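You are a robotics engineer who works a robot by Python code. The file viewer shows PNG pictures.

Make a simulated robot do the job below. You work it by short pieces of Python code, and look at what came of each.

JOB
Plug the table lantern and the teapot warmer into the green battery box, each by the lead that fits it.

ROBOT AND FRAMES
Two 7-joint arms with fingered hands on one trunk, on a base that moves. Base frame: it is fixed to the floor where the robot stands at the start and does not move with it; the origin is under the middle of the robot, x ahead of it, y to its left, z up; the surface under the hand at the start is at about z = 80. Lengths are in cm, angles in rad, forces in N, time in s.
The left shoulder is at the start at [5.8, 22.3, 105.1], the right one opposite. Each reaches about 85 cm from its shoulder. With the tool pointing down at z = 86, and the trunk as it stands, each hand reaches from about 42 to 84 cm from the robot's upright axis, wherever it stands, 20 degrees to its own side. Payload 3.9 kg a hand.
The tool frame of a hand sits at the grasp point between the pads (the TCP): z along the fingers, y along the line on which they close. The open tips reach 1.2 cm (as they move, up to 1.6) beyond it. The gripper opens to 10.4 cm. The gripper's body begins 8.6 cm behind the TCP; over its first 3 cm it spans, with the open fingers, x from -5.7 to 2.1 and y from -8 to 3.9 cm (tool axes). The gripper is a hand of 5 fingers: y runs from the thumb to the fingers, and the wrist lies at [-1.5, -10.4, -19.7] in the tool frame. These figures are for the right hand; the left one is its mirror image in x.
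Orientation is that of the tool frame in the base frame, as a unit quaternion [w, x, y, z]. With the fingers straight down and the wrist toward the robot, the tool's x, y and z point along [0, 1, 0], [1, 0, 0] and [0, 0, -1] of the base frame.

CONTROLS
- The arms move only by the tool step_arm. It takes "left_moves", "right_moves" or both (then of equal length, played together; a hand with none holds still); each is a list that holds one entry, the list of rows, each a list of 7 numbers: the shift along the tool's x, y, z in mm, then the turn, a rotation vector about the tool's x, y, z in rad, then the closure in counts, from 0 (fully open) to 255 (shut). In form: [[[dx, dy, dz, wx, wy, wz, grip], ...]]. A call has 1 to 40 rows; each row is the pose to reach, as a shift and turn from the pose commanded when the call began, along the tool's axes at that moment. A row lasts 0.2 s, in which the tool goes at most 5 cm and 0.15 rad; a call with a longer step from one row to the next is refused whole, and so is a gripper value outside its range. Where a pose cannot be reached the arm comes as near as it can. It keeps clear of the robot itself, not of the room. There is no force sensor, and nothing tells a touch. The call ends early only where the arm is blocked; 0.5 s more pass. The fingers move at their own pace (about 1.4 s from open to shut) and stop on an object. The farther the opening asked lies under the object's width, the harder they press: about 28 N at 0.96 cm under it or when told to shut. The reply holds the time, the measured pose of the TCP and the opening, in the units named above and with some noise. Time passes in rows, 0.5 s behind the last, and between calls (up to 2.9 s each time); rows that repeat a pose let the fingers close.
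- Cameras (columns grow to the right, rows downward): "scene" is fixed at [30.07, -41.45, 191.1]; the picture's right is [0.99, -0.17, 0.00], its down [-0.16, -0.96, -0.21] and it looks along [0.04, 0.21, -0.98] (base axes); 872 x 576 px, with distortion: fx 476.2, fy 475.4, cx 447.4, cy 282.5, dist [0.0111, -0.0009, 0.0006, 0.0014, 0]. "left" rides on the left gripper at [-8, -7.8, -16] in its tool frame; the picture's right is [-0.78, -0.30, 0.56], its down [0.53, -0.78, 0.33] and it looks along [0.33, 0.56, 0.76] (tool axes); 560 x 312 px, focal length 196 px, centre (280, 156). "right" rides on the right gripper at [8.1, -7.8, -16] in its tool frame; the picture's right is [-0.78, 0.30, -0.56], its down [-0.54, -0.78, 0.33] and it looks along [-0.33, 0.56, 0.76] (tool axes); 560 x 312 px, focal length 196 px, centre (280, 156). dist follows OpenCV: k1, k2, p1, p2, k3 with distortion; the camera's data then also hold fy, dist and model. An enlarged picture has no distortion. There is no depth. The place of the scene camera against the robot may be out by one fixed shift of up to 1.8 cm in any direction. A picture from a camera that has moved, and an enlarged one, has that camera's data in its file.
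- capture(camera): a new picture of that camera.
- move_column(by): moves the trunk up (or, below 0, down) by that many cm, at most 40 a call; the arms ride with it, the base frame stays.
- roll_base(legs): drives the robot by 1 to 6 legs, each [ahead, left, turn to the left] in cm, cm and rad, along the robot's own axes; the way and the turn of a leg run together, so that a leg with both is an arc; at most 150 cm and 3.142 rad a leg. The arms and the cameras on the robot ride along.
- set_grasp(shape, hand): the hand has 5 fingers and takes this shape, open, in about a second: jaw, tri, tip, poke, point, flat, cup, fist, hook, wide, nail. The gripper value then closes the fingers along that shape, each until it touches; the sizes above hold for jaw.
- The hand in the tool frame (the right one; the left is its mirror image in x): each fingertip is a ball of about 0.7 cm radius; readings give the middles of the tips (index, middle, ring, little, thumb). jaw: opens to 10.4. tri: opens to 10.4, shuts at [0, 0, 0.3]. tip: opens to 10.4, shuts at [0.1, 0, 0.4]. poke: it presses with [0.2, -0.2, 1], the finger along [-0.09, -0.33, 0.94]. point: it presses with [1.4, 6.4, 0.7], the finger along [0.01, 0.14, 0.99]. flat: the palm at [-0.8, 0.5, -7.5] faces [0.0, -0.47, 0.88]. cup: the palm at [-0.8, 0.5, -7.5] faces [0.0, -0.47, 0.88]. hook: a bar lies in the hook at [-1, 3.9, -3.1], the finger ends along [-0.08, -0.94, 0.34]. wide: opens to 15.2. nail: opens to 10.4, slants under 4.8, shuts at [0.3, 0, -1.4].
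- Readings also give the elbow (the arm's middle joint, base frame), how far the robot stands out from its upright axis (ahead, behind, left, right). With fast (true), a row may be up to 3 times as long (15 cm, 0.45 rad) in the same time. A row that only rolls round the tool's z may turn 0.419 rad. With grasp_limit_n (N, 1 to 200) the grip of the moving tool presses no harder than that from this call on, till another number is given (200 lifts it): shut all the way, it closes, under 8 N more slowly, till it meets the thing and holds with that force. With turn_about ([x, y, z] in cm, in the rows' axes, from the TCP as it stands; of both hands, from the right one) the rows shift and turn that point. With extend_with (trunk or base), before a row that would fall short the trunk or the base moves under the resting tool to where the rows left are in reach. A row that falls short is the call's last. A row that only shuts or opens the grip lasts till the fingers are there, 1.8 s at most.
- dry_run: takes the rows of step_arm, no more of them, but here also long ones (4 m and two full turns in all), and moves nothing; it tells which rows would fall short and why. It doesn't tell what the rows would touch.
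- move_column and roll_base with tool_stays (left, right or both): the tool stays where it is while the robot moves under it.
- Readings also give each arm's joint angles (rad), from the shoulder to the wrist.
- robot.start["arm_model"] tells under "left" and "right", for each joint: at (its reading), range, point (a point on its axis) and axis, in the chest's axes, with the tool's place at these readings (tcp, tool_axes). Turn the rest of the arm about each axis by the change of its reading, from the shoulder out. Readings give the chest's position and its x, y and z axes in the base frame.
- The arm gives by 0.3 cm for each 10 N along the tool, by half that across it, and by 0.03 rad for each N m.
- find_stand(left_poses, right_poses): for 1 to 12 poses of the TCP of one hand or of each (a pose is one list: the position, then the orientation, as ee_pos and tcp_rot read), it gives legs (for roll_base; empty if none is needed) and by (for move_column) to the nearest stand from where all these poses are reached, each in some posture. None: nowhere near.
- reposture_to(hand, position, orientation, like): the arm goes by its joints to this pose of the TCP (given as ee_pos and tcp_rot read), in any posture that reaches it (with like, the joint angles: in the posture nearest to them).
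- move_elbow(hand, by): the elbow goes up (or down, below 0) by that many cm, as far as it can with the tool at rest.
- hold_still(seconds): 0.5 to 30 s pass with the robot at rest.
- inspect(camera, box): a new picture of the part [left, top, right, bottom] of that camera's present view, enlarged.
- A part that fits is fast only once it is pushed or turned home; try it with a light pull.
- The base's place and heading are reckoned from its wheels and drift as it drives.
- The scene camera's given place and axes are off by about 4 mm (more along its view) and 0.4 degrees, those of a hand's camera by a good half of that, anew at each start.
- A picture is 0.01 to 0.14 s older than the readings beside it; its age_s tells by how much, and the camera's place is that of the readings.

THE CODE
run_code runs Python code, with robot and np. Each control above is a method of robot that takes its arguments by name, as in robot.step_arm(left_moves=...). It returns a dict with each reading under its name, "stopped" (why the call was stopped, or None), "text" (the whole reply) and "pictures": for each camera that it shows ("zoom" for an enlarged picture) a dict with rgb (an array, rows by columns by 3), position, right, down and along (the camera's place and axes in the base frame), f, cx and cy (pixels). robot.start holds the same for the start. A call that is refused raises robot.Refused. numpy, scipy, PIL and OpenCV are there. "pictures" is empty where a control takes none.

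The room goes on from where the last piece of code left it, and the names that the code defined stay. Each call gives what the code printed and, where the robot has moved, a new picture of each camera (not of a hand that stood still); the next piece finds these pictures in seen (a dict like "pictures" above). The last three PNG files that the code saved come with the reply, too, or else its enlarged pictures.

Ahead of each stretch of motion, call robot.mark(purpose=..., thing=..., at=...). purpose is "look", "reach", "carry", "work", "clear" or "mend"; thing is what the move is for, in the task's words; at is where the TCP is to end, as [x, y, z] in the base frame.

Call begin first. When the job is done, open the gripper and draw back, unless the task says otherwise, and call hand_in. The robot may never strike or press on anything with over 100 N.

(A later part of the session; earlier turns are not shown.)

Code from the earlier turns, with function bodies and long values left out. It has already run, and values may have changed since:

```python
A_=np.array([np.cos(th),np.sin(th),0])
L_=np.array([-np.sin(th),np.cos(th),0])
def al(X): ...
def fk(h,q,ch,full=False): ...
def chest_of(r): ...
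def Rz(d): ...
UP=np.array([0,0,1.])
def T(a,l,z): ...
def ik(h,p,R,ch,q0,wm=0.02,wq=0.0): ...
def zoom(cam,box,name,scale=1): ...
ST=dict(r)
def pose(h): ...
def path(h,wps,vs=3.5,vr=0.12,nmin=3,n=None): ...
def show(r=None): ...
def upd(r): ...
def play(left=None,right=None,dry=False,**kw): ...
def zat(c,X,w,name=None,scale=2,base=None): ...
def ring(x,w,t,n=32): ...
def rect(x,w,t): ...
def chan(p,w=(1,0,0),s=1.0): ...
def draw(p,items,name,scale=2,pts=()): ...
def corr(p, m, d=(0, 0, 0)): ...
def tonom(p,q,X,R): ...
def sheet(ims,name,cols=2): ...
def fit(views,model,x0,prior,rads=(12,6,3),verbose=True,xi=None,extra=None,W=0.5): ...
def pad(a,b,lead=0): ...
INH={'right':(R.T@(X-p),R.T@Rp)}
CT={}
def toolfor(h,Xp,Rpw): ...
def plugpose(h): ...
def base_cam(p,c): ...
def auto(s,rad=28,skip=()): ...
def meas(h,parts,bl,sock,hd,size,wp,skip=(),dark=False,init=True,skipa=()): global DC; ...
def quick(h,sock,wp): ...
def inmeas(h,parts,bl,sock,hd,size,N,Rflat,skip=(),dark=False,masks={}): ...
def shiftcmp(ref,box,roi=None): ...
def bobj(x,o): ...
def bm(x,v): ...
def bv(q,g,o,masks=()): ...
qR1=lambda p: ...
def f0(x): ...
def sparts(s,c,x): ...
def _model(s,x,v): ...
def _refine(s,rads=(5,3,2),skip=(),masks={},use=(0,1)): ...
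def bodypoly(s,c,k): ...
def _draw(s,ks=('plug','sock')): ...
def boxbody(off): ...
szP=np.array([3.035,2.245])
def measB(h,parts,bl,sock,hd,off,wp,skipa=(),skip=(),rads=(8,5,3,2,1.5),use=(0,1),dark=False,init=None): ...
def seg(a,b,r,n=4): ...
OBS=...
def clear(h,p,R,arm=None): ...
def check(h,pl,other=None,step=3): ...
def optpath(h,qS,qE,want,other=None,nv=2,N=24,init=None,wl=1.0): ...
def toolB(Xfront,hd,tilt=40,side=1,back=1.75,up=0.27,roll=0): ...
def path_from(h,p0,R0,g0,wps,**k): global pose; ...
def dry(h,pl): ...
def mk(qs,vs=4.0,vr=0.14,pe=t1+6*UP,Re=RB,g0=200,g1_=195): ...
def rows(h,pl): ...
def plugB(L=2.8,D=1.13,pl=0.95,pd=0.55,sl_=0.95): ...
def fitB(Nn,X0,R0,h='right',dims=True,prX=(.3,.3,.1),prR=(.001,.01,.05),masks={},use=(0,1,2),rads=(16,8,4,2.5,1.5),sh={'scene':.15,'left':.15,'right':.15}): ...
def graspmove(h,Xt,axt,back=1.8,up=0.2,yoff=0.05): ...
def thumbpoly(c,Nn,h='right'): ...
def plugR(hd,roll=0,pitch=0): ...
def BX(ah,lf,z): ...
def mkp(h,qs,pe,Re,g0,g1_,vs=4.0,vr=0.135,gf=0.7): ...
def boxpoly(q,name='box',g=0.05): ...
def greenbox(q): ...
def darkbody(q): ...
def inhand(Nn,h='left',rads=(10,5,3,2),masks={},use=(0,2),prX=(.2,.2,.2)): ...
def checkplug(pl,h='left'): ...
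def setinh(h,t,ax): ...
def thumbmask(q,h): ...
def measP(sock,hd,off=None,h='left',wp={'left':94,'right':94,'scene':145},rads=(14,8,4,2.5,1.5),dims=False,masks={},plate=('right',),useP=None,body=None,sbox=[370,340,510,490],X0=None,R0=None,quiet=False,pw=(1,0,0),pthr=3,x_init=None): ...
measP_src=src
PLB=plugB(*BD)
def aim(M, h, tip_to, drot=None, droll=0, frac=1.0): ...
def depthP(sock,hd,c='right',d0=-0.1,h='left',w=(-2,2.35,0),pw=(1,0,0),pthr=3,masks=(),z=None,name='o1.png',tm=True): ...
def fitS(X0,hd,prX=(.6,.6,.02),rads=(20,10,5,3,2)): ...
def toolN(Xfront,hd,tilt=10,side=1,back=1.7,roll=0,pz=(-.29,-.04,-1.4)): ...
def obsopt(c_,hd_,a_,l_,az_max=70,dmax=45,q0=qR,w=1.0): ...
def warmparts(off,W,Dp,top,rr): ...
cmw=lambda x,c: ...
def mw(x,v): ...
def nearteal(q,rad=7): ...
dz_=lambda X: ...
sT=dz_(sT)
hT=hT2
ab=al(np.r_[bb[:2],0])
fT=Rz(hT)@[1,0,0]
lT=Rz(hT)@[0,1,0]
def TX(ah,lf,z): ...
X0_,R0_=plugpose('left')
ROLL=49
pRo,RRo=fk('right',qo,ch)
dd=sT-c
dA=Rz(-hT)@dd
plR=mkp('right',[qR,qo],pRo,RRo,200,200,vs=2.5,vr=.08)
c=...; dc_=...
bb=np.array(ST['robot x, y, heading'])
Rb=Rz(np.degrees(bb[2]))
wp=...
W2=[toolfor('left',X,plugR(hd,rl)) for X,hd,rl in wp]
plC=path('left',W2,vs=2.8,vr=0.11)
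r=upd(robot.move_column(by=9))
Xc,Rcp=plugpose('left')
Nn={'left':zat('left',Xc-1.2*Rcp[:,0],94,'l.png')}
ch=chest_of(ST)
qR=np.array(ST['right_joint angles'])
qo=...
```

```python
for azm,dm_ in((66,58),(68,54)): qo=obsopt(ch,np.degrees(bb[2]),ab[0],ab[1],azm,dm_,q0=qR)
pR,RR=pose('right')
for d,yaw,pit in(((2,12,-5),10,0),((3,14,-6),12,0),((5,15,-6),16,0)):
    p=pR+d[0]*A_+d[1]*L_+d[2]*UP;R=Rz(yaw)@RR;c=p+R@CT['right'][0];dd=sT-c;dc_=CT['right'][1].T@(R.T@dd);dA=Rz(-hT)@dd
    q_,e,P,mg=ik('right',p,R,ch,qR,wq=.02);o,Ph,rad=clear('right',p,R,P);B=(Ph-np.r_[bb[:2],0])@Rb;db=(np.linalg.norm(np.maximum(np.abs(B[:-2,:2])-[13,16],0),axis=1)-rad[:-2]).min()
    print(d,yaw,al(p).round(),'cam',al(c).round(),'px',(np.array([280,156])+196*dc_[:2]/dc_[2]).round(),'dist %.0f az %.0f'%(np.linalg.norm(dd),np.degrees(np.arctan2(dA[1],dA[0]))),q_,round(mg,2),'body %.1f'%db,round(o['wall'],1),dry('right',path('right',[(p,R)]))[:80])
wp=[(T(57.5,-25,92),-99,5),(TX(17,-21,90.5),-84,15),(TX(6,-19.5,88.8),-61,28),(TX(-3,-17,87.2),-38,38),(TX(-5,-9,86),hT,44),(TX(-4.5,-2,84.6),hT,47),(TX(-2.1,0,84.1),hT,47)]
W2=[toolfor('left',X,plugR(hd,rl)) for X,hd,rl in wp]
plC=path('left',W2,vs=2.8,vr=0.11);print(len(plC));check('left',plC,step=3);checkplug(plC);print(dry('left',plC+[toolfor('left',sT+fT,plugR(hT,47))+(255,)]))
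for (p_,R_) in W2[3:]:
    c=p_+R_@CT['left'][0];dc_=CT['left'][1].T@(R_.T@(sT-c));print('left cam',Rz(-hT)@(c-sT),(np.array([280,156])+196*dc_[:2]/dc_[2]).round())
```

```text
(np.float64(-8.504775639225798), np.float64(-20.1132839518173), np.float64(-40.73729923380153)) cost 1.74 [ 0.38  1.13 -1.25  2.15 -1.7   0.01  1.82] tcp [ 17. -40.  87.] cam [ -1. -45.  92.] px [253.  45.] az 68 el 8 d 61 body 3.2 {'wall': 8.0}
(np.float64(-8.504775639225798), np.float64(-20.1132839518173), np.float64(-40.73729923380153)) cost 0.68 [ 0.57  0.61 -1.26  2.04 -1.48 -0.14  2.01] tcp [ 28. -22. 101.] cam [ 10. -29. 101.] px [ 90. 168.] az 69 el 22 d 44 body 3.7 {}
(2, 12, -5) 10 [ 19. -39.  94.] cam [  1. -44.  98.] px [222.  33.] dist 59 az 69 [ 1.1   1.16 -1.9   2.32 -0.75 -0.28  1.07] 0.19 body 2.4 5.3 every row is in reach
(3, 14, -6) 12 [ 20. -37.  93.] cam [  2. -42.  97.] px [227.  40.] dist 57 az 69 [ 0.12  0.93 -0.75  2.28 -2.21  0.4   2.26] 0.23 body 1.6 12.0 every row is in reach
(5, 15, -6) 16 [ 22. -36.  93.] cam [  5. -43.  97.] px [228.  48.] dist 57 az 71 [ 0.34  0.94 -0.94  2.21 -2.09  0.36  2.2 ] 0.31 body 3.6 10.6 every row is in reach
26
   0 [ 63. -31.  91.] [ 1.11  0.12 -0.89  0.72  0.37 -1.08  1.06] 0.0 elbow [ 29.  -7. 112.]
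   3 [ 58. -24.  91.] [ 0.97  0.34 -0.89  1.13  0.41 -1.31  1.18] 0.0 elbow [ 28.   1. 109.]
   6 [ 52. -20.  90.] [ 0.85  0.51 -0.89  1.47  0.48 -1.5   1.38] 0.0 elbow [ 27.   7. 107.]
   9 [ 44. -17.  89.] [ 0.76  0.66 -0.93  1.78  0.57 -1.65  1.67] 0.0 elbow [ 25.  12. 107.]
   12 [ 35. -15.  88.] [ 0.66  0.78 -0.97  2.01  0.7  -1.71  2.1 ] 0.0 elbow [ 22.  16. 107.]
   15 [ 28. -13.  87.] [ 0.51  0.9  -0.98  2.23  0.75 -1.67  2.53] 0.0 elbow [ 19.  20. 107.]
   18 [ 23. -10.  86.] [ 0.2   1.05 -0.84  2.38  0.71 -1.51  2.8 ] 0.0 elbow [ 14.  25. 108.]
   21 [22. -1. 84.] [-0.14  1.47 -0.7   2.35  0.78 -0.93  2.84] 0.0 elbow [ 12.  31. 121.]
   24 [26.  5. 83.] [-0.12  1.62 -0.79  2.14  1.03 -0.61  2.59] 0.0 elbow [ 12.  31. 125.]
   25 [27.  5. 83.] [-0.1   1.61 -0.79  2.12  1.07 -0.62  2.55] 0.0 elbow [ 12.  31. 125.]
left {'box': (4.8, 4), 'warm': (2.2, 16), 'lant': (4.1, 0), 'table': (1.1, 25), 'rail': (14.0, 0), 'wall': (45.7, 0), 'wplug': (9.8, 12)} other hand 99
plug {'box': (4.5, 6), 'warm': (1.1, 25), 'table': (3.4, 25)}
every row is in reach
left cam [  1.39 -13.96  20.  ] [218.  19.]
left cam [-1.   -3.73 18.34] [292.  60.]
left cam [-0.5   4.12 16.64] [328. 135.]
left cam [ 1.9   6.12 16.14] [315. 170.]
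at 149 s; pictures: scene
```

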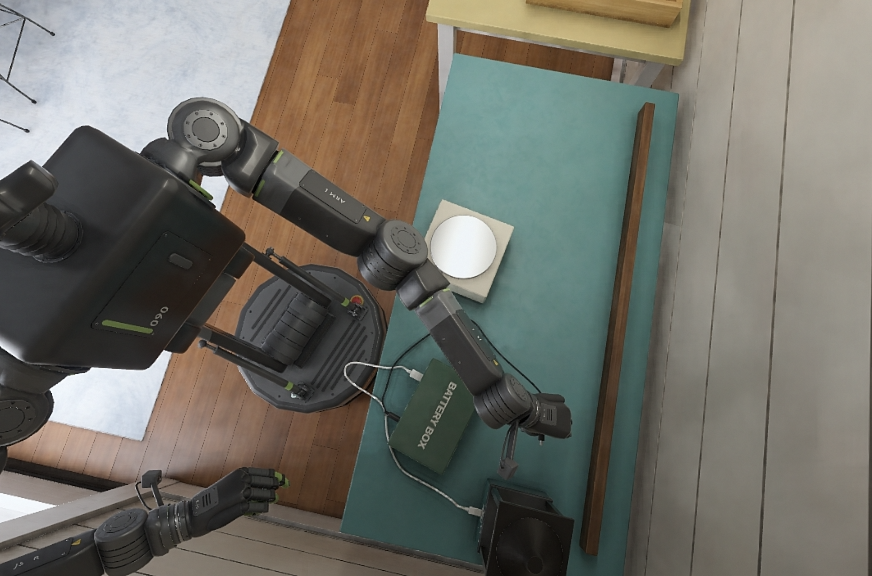

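```python
qo=np.array([0.56,0.94,-1.25,2.14,-1.25,-0.19,1.98]);pRo,RRo=fk('right',qo,ch)
c=pRo+RRo@CT['right'][0];dd=sT-c;dc_=CT['right'][1].T@(RRo.T@dd);dA=Rz(-hT)@dd
print(al(pRo).round(),'cam',al(c).round(),'px',(np.array([280,156])+196*dc_[:2]/dc_[2]).round(),'dist %.0f az %.0f'%(np.linalg.norm(dd),np.degrees(np.arctan2(dA[1],dA[0]))))
wp=[(T(57.5,-25,92),-99,5),(TX(17,-21,90.5),-84,15),(TX(6,-19.5,88.8),-61,28),(TX(-3,-17,87.2),-38,38),(TX(-5.4,-10,85.8),hT,45),(TX(-6.3,-3,84.8),hT,48)]
plC=path('left',[toolfor('left',X,plugR(hd,rl)) for X,hd,rl in wp],vs=2.8,vr=0.11)
plR=mkp('right',[qR,qo],pRo,RRo,200,200,vs=1.6,vr=.05);a,b=pad(plC,plR)
check('left',a,b,step=6);checkplug(plC);check('right',plR,step=6);t=dry('left',plC)+dry('right',plR);print(t)
if t.count('every')==2:
    r=play(left=a,right=b,grasp_limit_n=8);print(ST['left_fingertips'])
    Xc,Rcp=plugpose('left')
    zl=zat('left',sT,130,'l.png');zr=zat('right',(sT+Xc)/2,130,'r.png');zs=zoom('scene',[310,190,560,450],'s.png')
```

```text
[ 26. -34.  98.] cam [  7. -38. 101.] px [ 82. 100.] dist 52 az 72
   0 [ 63. -31.  91.] [ 1.11  0.12 -0.89  0.72  0.37 -1.08  1.06] 0.0 elbow [ 29.  -7. 112.]
   6 [ 52. -20.  90.] [ 0.86  0.51 -0.89  1.45  0.48 -1.49  1.37] 0.0 elbow [ 27.   7. 107.]
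   12 [ 36. -15.  88.] [ 0.67  0.77 -0.97  2.    0.7  -1.71  2.06] 0.0 elbow [ 23.  16. 107.]
   18 [ 23. -10.  86.] [ 0.24  1.02 -0.87  2.38  0.71 -1.55  2.8 ] 0.0 elbow [ 15.  24. 108.]
   24 [22.  3. 84.] [-0.15  1.64 -0.85  2.27  0.81 -0.6   2.82] 0.0 elbow [ 12.  31. 126.]
left {'box': (4.8, 4), 'warm': (2.4, 17), 'lant': (4.1, 0), 'table': (3.5, 24), 'rail': (14.0, 0), 'wall': (45.7, 0), 'wplug': (9.8, 12)} other hand 16.4
plug {'box': (4.5, 6), 'warm': (4.5, 20), 'table': (4.8, 24)}
   0 [ 18. -51.  99.] [ 0.52  1.55 -1.15  2.35 -1.54 -0.07  1.99] 0.0 elbow [-24. -73. 124.]
   6 [ 22. -44.  98.] [ 0.47  1.27 -1.11  2.25 -1.4  -0.1   1.97] 0.0 elbow [-19. -72. 115.]
   12 [ 25. -36.  98.] [ 0.46  0.96 -1.13  2.16 -1.17 -0.12  1.84] 0.0 elbow [-14. -69. 108.]
   14 [ 26. -34.  98.] [ 0.46  0.91 -1.12  2.14 -1.11 -0.12  1.81] 0.0 elbow [-13. -68. 106.]
right {'box': (12.7, 13), 'warm': (31.8, 14), 'lant': (28.4, 14), 'table': (16.1, 14), 'rail': (53.3, 14), 'wall': (5.7, 2), 'wplug': (17.7, 14)} other hand 99
every row is in reachevery row is in reach
left rows 25 err [-0.01 -0.14  0.05] [-0.11 -0.25  0.45]
right rows 25 err [-0.28  0.24  0.12] [-0.03 -0.2  -0.05]
["left joints allow a turn about the tool's z of: [1.047, -1.222]", "right joints allow a turn about the tool's z of: [2.443, 0.0]"]
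clock 155.6; stopped None; 
left [21.71, -5.18, 83.67] [-0.046, 0.219, 0.885, -0.408] open 0.65 idx [-0.4, 0.92, -1.44] th [-0.24, -1.28, -1.6] 
   q [-0.785, 0.812, 0.3, 2.281, 0.888, -1.302, 2.133] elbow [ -5.35  28.54 108.42]
right [11.51, -41.03, 97.9] [0.291, 0.526, 0.735, 0.314] open 2.41 idx [-0.07, 1.78, 0.4] th [0.04, -1.93, 0.33] 
   q [0.546, 0.941, -1.234, 2.145, -1.239, -0.185, 1.965] elbow [-12.56 -68.94 108.  ]
[[-0.4, 0.92, -1.44], [0.76, -0.17, -5.94], [2.47, -0.44, -6.64], [3.7, -0.55, -7.12], [-0.24, -1.28, -1.6]]
at 156 s; pictures: scene, right, left, l.png, r.png, s.png
```

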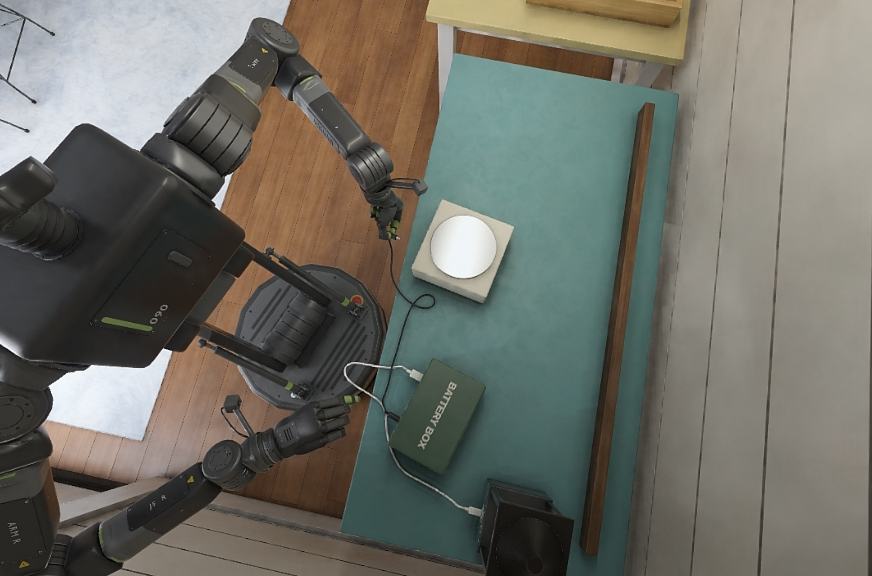

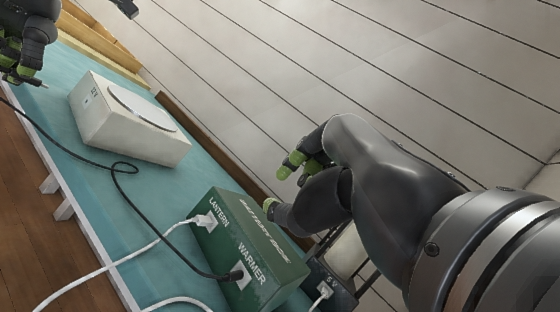

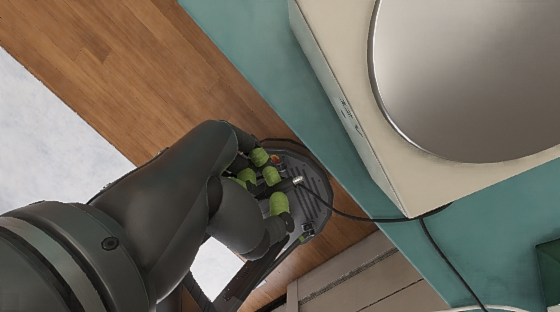

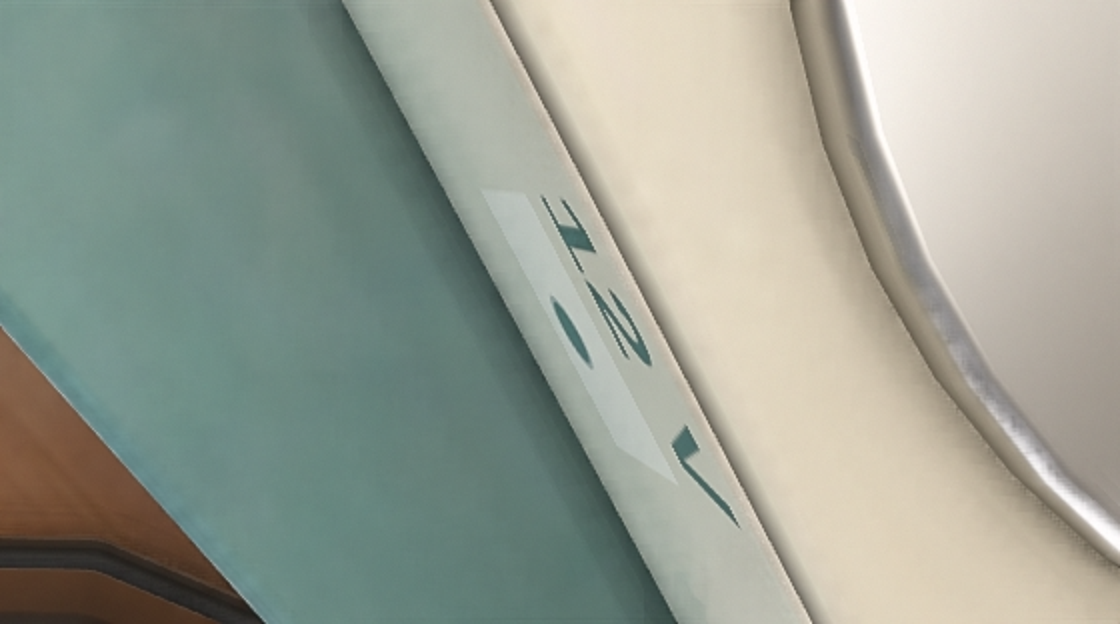

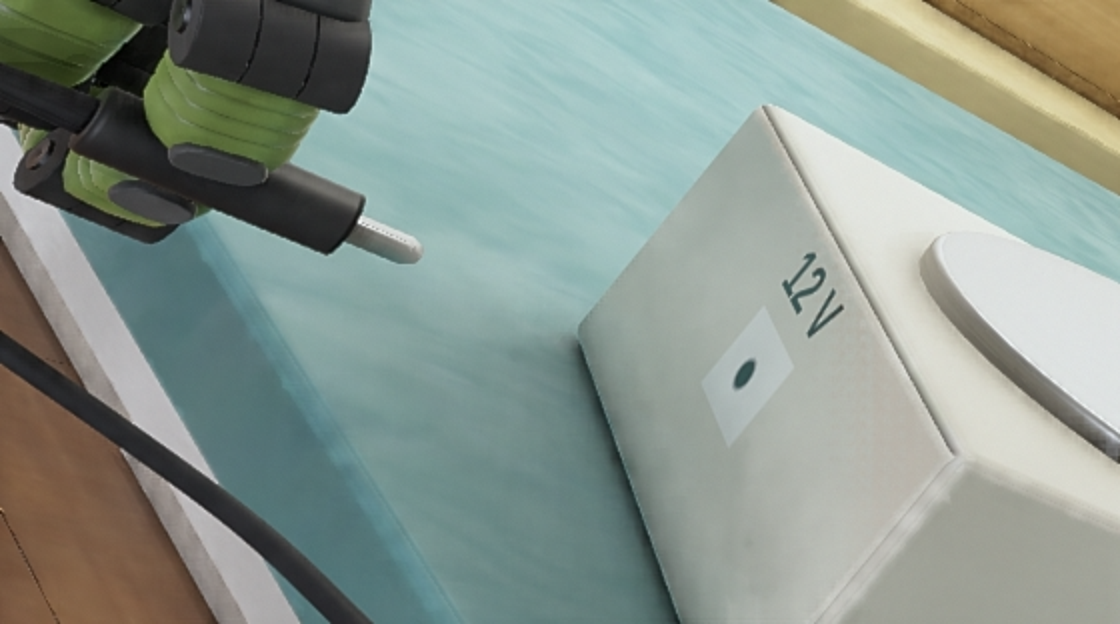

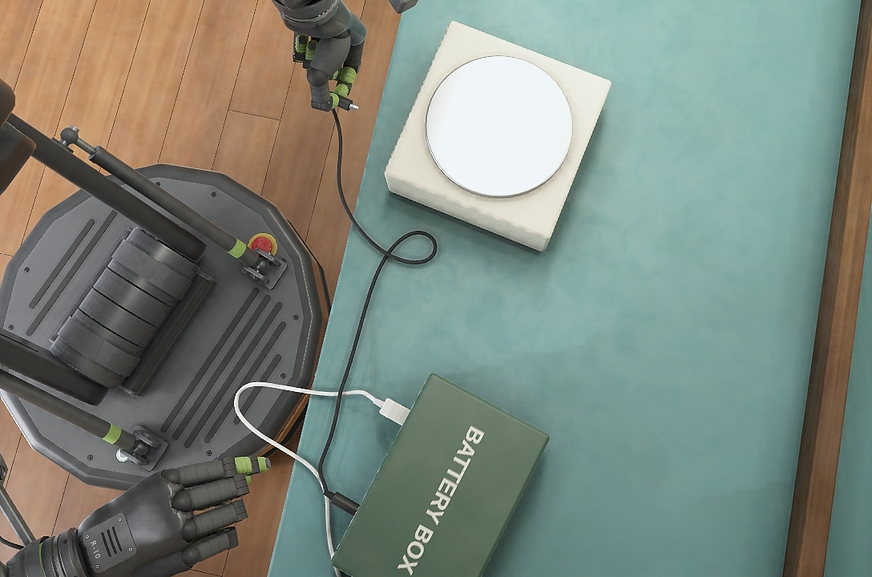

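```python
zs=zoom('scene',[390,180,545,320],'tmp.png');zr=zat('right',sT+2*fT,160);zr2=zat('right',sT,94);zl=zoom('left',[230,0,560,230],'tmp.png');zl2=zat('left',sT,94)
Q={'scene':base_cam(zs,'scene'),'right':base_cam(zr,'right'),'r2':base_cam(zr2,'right'),'left':base_cam(zl,'left'),'l2':base_cam(zl2,'left')}
x0=np.r_[0,0,0,0, 0,18.1,18.1,3.45,0.45, np.zeros(9)];pr=np.r_[.4,.4,.2,1.5, .5,.2,.2,.3,.2, [.2]*9]
ci={'scene':0,'right':1,'r2':1,'left':2,'l2':2}
def mw(x,v):
    parts=warmparts(*x[4:9]) if v['k']=='body' else[rect(0,*szP)]
    return (parts,)+tonom(v['p'],cmw(x,v['c']),sT+x[:3],Rz(hT+x[3]))
V=[dict(p=Q[c],c=c,k='body',img=chan(Q[c],(2,-1,0),1.0),sign=1,thr=2,step=4,masks=[nearteal(Q[c])]) for c in('scene','right','left')]
V+=[dict(p=Q[c],c=c,k='plate',img=chan(Q[c],(-1,0,2),1.0),sign=1,thr=1.5,step=2,masks=[]) for c in('r2','l2')]
xw=fit(V,mw,x0,pr,rads=(12,8,4,2.5,1.5));print(xw,fit.sd[:9])
ims=[draw(cmw(xw,v['c']),[(warmparts(*xw[4:9])+[rect(0,*szP),ring(0,.6,.6)],sT+xw[:3],Rz(hT+xw[3]))],None,1 if v['c']=='scene' else 2,pts=[e[6] for e in v['E']]) for v in V]
ims[0].save('o1.png');sheet([ims[1],ims[3]],'o2.png',1);sheet([ims[2],ims[4]],'o3.png',1)
```

```text
n [302, 176, 137, 120, 257] med [0.25, 0.49, 0.26, 0.23, 0.01]
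[ 0.04 -0.21 -0.06  0.01 -0.07 18.06 18.06  3.53  0.36  0.04  0.14 -0.    0.01 -0.16 -0.13 -0.04 -0.13  0.  ] [0.12 0.12 0.12 0.05 0.03 0.05 0.04 0.03 0.04]
at 156 s; pictures: o1.png, o2.png, o3.png
```

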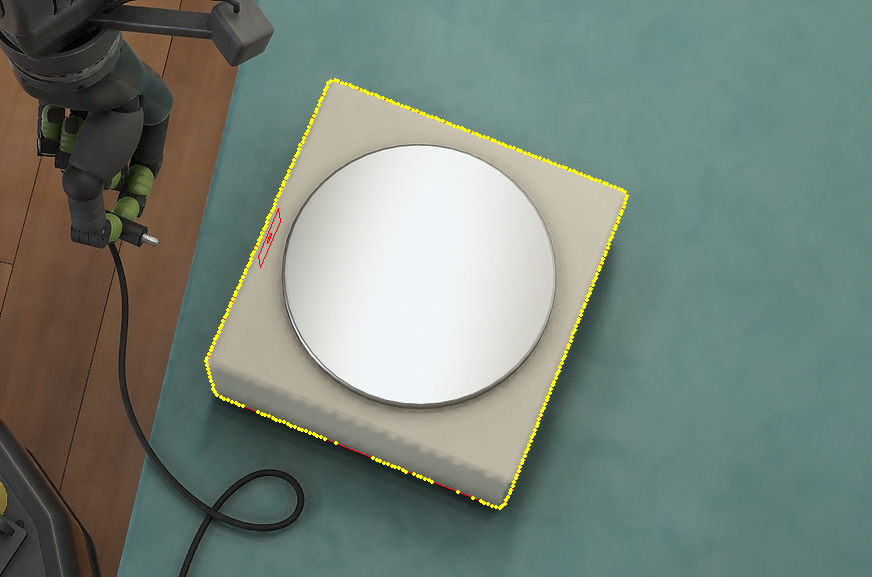

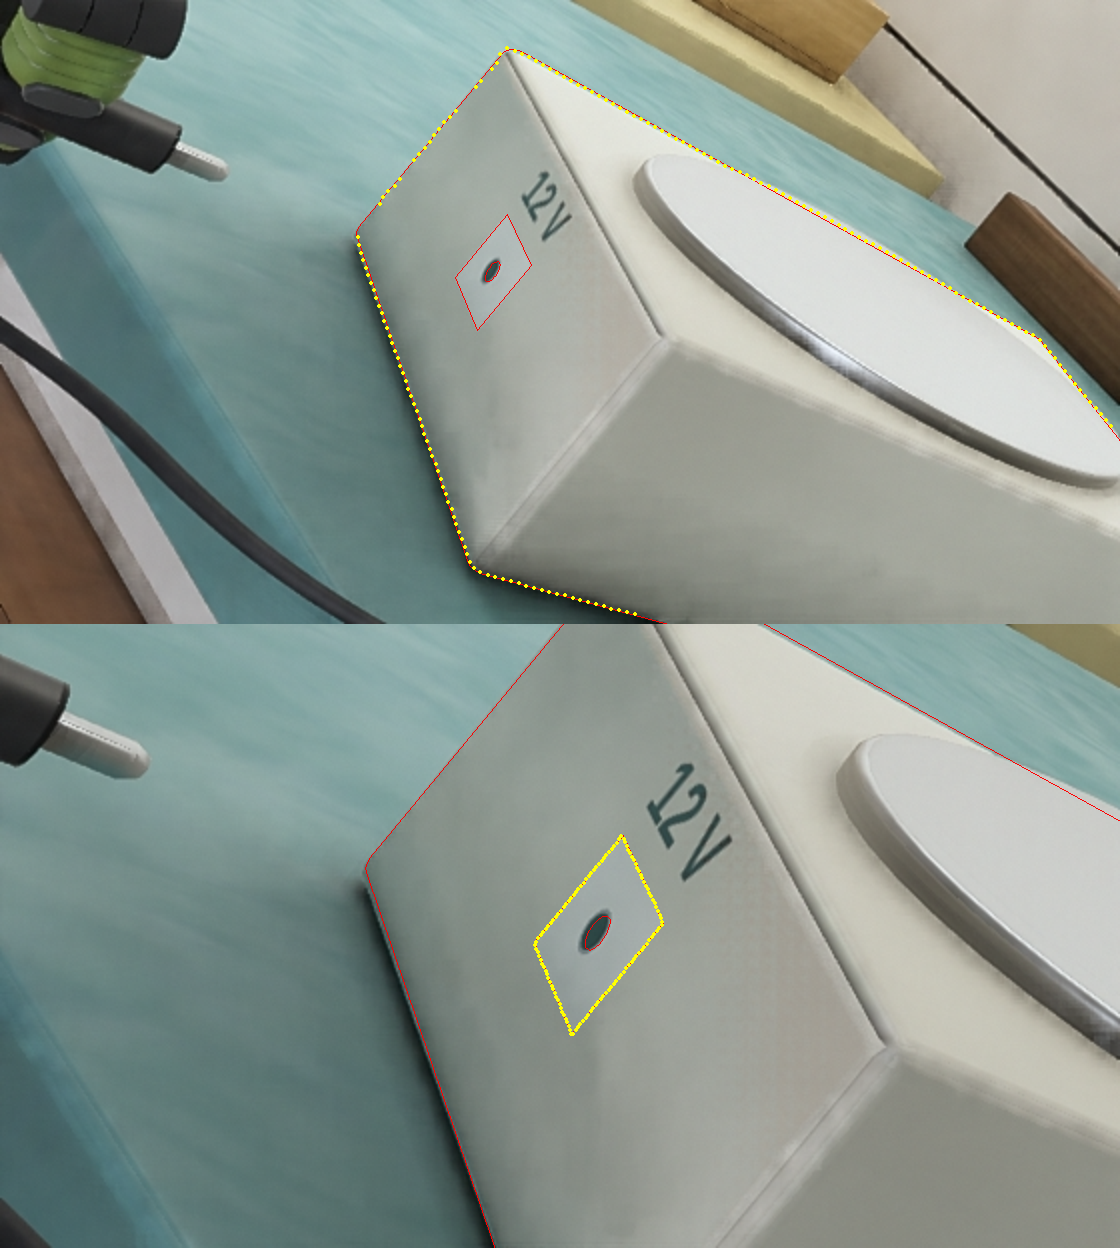

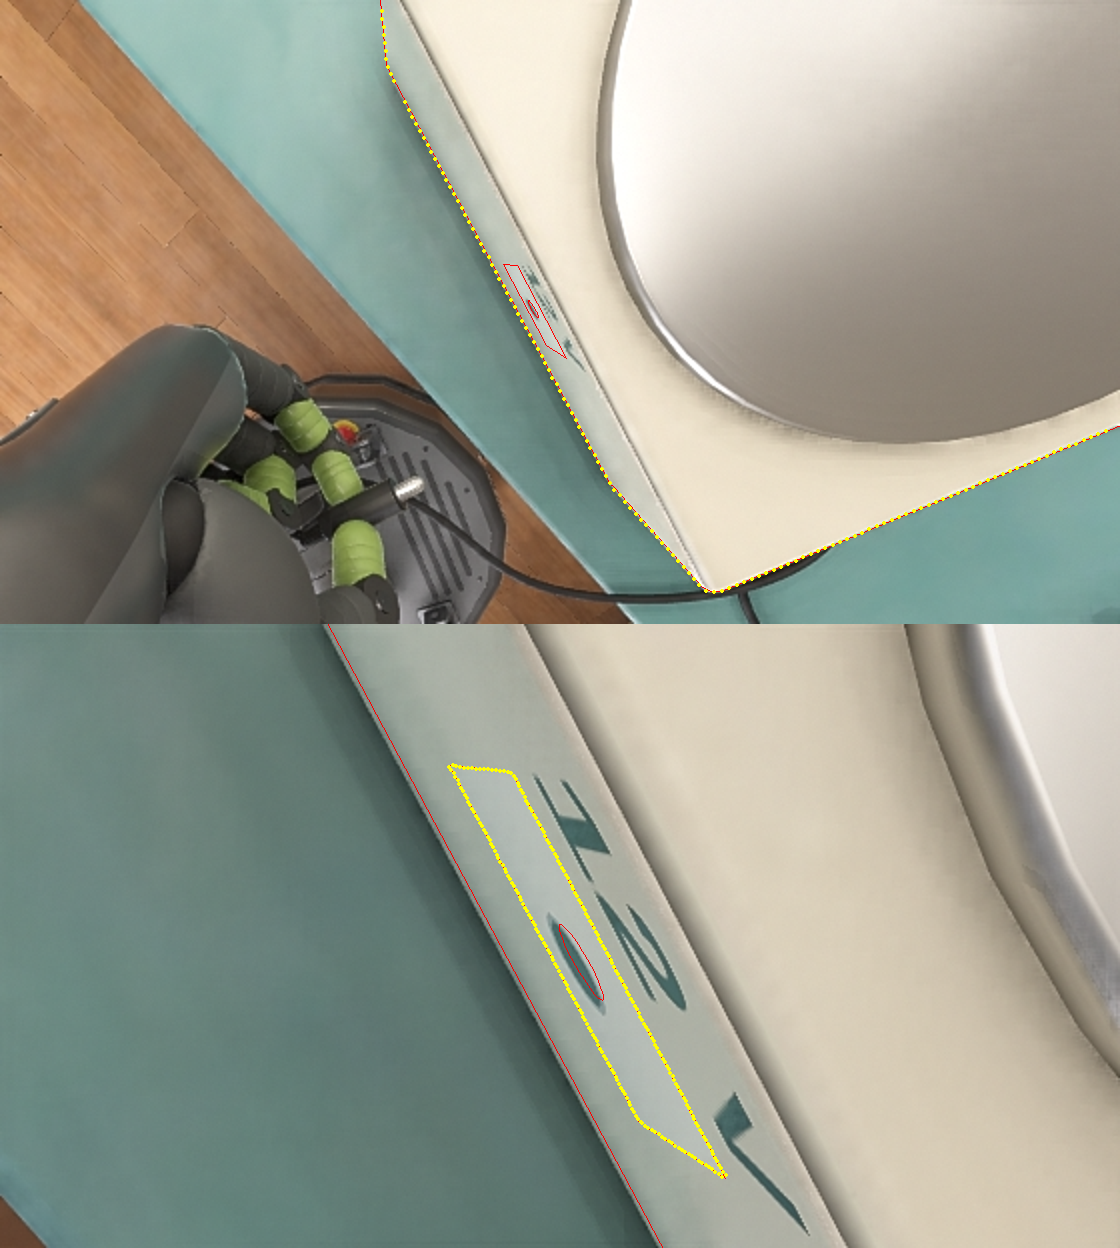

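```python
sT=sT+xw[:3];hT=hT+xw[3];WP=xw[4:9].copy();WP[0]=-0.04;fT=Rz(hT)@[1,0,0];lT=Rz(hT)@[0,1,0]
CHN={'left':(0,1,0),'right':(0,1,0),'scene':(0,1,0)};USEP={'left':[0,2],'right':[0,2],'scene':[0]}
WB=(warmparts(*WP),1,(2,-1,0))
def measT(wp={'left':94,'right':94,'scene':145},plate=('right',),**k): return measP(sT,hT,None,wp=wp,plate=plate,body=WB,sbox=[390,180,545,320],pw=(-1,0,2),pthr=1.5,**k)
M=measT(wp={'left':200,'right':150,'scene':145},plate=('right','left'),rads=(12,8,4,2.5,1.5))
```

```text
n [44, 48, 47, 50, 21, 327] med [0.58, 0.06, 0.19, 0.21, 0.31, 0.02]
socket [30.64 -6.21 84.04] -31.38 | tip (ahead,left,up) [-5.58 -2.98  0.71] front [-6.48 -2.93  0.69] yaw -2.6 pitch up 1.7  
in hand [-1.97 -0.27 -1.08] [-0.99 -0.05  0.15] shifts [-0.   -0.01  0.    0.05 -0.21 -0.11 -0.06  0.27 -0.1 ]
at 156 s; pictures: o1.png, o2.png, o3.png
```

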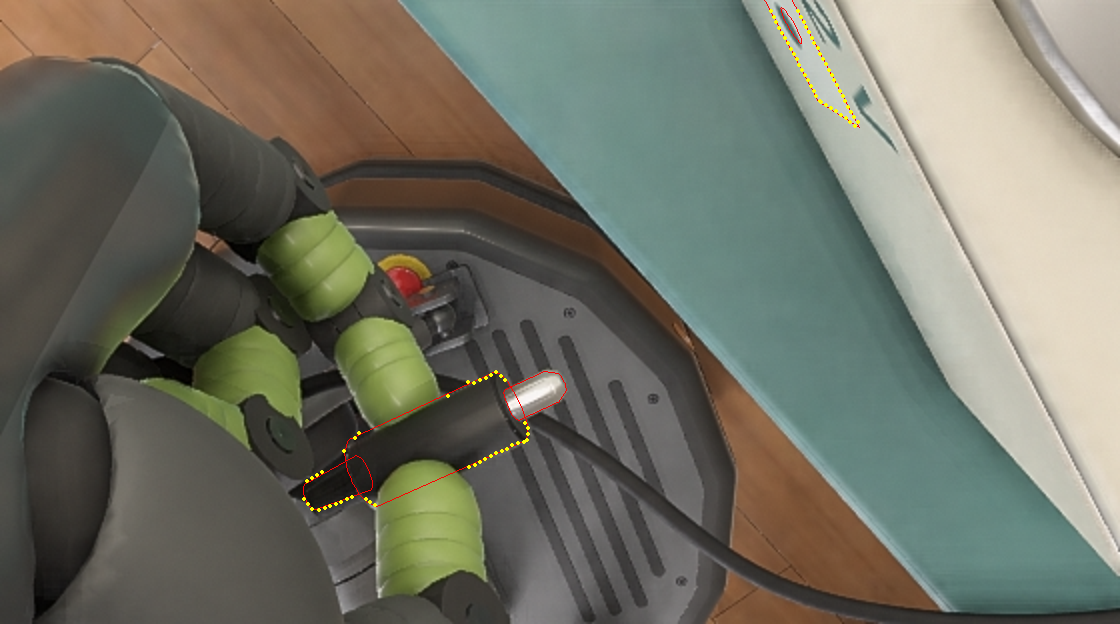

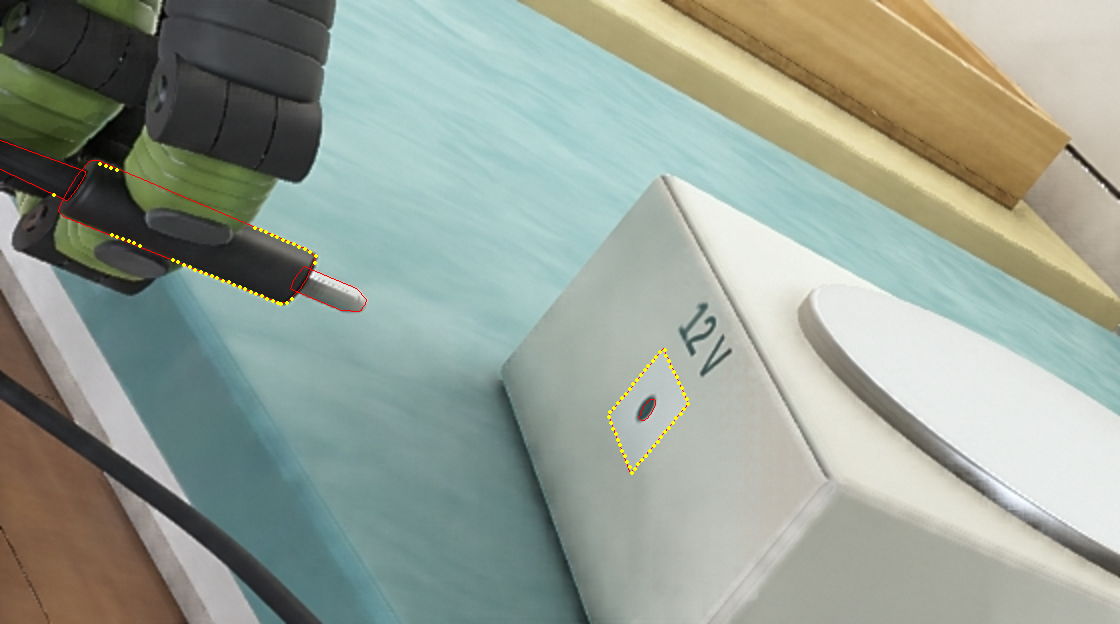

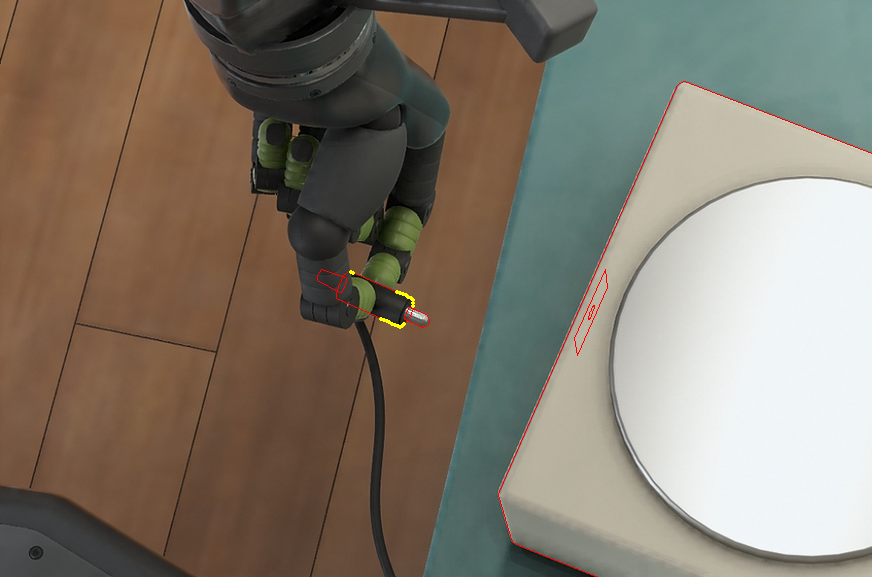

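```python
ch=chest_of(ST)
p1,R1=aim(M,'left',(-0.7,0,0));pm,Rm=aim(M,'left',(-3.0,-0.7,0.25),frac=.7)
pl=path('left',[(pm,Rm),(p1,R1)],vs=1.6);ext=[(p1+fT*d,R1,255) for d in(1.6,2.8)]
check('left',pl+ext[:1],step=2);t=dry('left',pl+ext);print(t)
if t.startswith('every'):
    r=play(left=pl);print(ST['left_fingertips'])
    M=measT(rads=(14,8,4,2.5,1.5))
```

```text
0 [22.  3. 84.] [-0.76  0.79  0.3   2.26  0.89 -1.33  2.11] 0.0 elbow [ -6.  28. 107.]
   2 [25.  5. 83.] [-0.68  0.78  0.32  2.19  0.93 -1.38  2.07] 0.0 elbow [ -4.  27. 106.]
   4 [27.  5. 83.] [-0.59  0.8   0.28  2.11  0.95 -1.4   2.07] 0.0 elbow [ -2.  27. 106.]
   6 [29.  5. 83.] [-0.51  0.83  0.23  2.06  0.97 -1.41  2.08] 0.0 elbow [ -0.  27. 105.]
left {'box': (26.5, 6), 'warm': (0.4, 6), 'lant': (53.7, 6), 'table': (1.2, 6), 'rail': (41.3, 6), 'wall': (87.4, 0), 'wplug': (28.2, 6)} other hand 99
every row is in reach
left rows 6 err [-0.11 -0.04 -0.12] [-0.1   0.31 -0.33]
["left joints allow a turn about the tool's z of: [6.283, -1.396]"]
clock 157.0; stopped None; 
left [27.26, -5.33, 82.92] [-0.053, 0.195, 0.891, -0.406] open 0.64 idx [-0.4, 0.92, -1.44] th [-0.27, -1.34, -1.52] 
   q [-0.606, 0.89, 0.239, 2.098, 0.991, -1.325, 2.115] elbow [ -0.66  28.39 107.87]
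right [11.53, -41.01, 97.85] [0.29, 0.526, 0.736, 0.314] open 2.41 idx [-0.07, 1.78, 0.4] th [0.04, -1.93, 0.33] 
   q [0.532, 0.937, -1.223, 2.14, -1.258, -0.18, 1.977] elbow [-12.5  -69.14 107.61]
[[-0.4, 0.92, -1.44], [0.76, -0.17, -5.94], [2.47, -0.44, -6.64], [3.7, -0.55, -7.12], [-0.27, -1.34, -1.52]]
n [107, 80, 80, 21, 327] med [0.51, 0.3, 0.27, 0.5, 0.22]
socket [30.59 -6.33 83.86] -31.4 | tip (ahead,left,up) [-0.65 -0.31 -0.17] front [-1.55 -0.29 -0.17] yaw -1.6 pitch up 0.0  
in hand [-1.91 -0.31 -0.88] [-0.98 -0.07  0.17] shifts [-0.01 -0.01 -0.01 -0.03 -0.   -0.11 -0.1   0.43 -0.  ]
at 157 s; pictures: scene, left, o1.png, o2.png, o3.png
```

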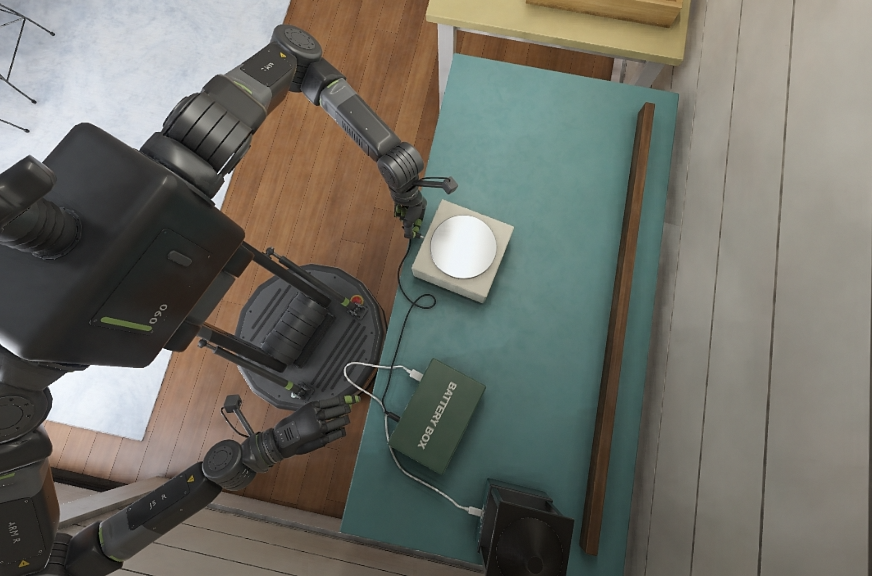

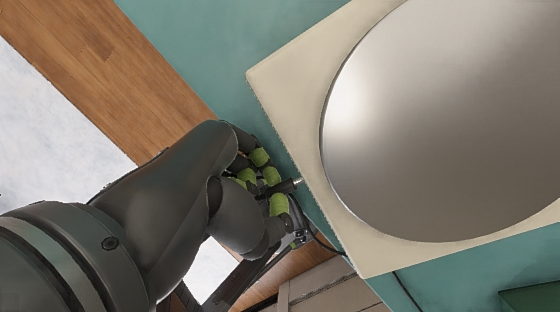

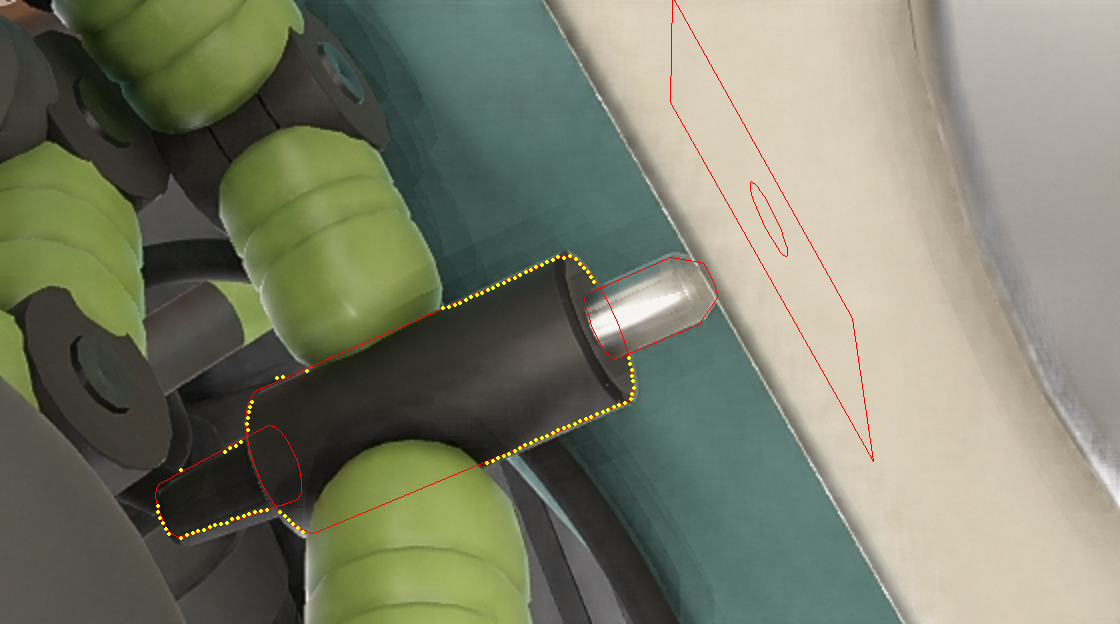

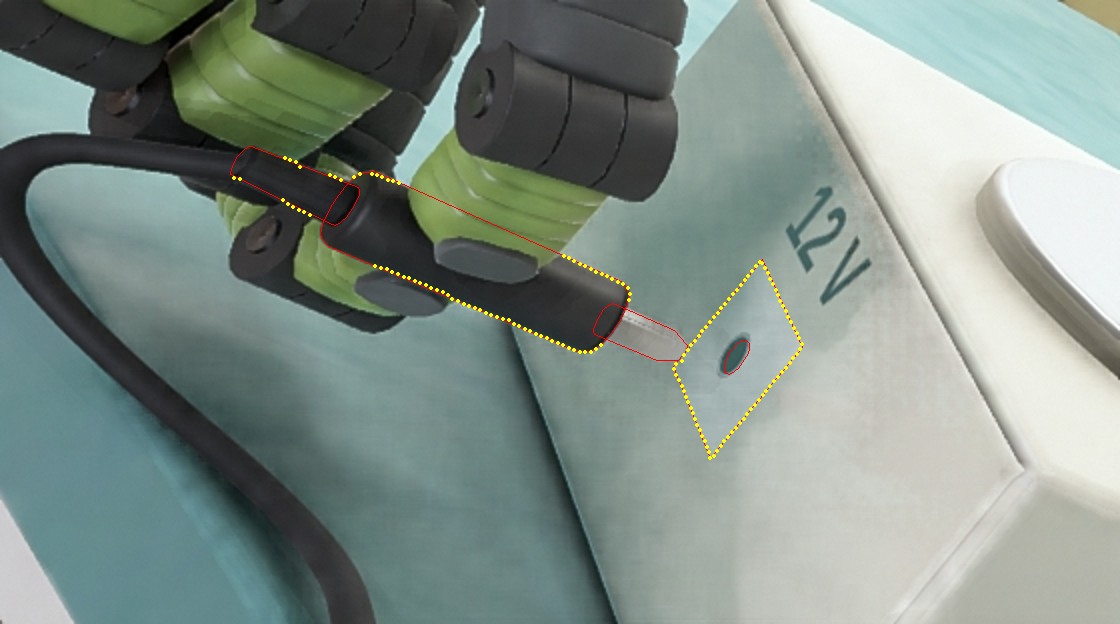

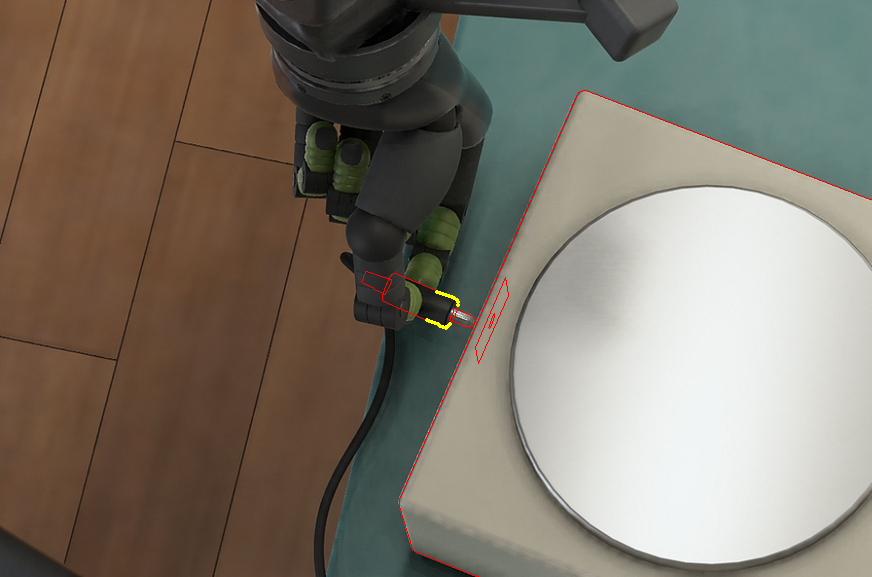

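```python
src=measP_src.replace("    x=fit(V,m,x0,pr,rads=rads,xi=x_init)","""    if LBODY:
        zl_=zoom('left',LBOX,'tmp.png');ql_=base_cam(zl_,'left');ql_=dict(ql_)
        V.append(dict(p=ql_,c='left',k='sock',parts=body[0],img=chan(ql_,body[2],1.0),sign=1,thr=2,step=3,masks=[nearteal(ql_,5),fingermask(ql_)]))
    x=fit(V,m,x0,pr,rads=rads,xi=x_init)""")
exec(src);LBODY=True;LBOX=[140,50,560,284]
sT=M['Sx'].copy();INH['left']=M['ih']
for k in range(2): M=measT(rads=(10,6,4,2.5,1.5))
v=M['V'][-1];draw(corr(v['p'],np.r_[M['x'][15:18],0,0,0]),[(WB[0],M['Sx'],M['Sr']),(PLB,M['X'],M['R'])],'o4.png',2,pts=[e[6] for e in v['E']])
print(np.abs(v['p']['position']-M['Q']['left']['position']).max())
```

```text
n [120, 81, 80, 21, 327, 204] med [0.49, 0.48, 0.27, 0.51, 0.25, 0.25]
socket [30.62 -6.32 83.83] -31.41 | tip (ahead,left,up) [-0.68 -0.32 -0.16] front [-1.58 -0.31 -0.16] yaw -0.9 pitch up -0.0  
in hand [-1.9  -0.3  -0.87] [-0.99 -0.06  0.16] shifts [-0.01 -0.01 -0.01 -0.02  0.02 -0.13 -0.08  0.44  0.02]
n [122, 81, 80, 21, 327, 203] med [0.49, 0.5, 0.27, 0.49, 0.24, 0.24]
socket [30.62 -6.32 83.83] -31.41 | tip (ahead,left,up) [-0.68 -0.32 -0.15] front [-1.58 -0.31 -0.15] yaw -0.8 pitch up -0.0  
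in hand [-1.9  -0.3  -0.87] [-0.99 -0.06  0.16] shifts [-0.01 -0.01 -0.01 -0.02  0.02 -0.12 -0.08  0.43  0.02]
0.0
at 157 s; pictures: o2.png, o3.png, o4.png
```

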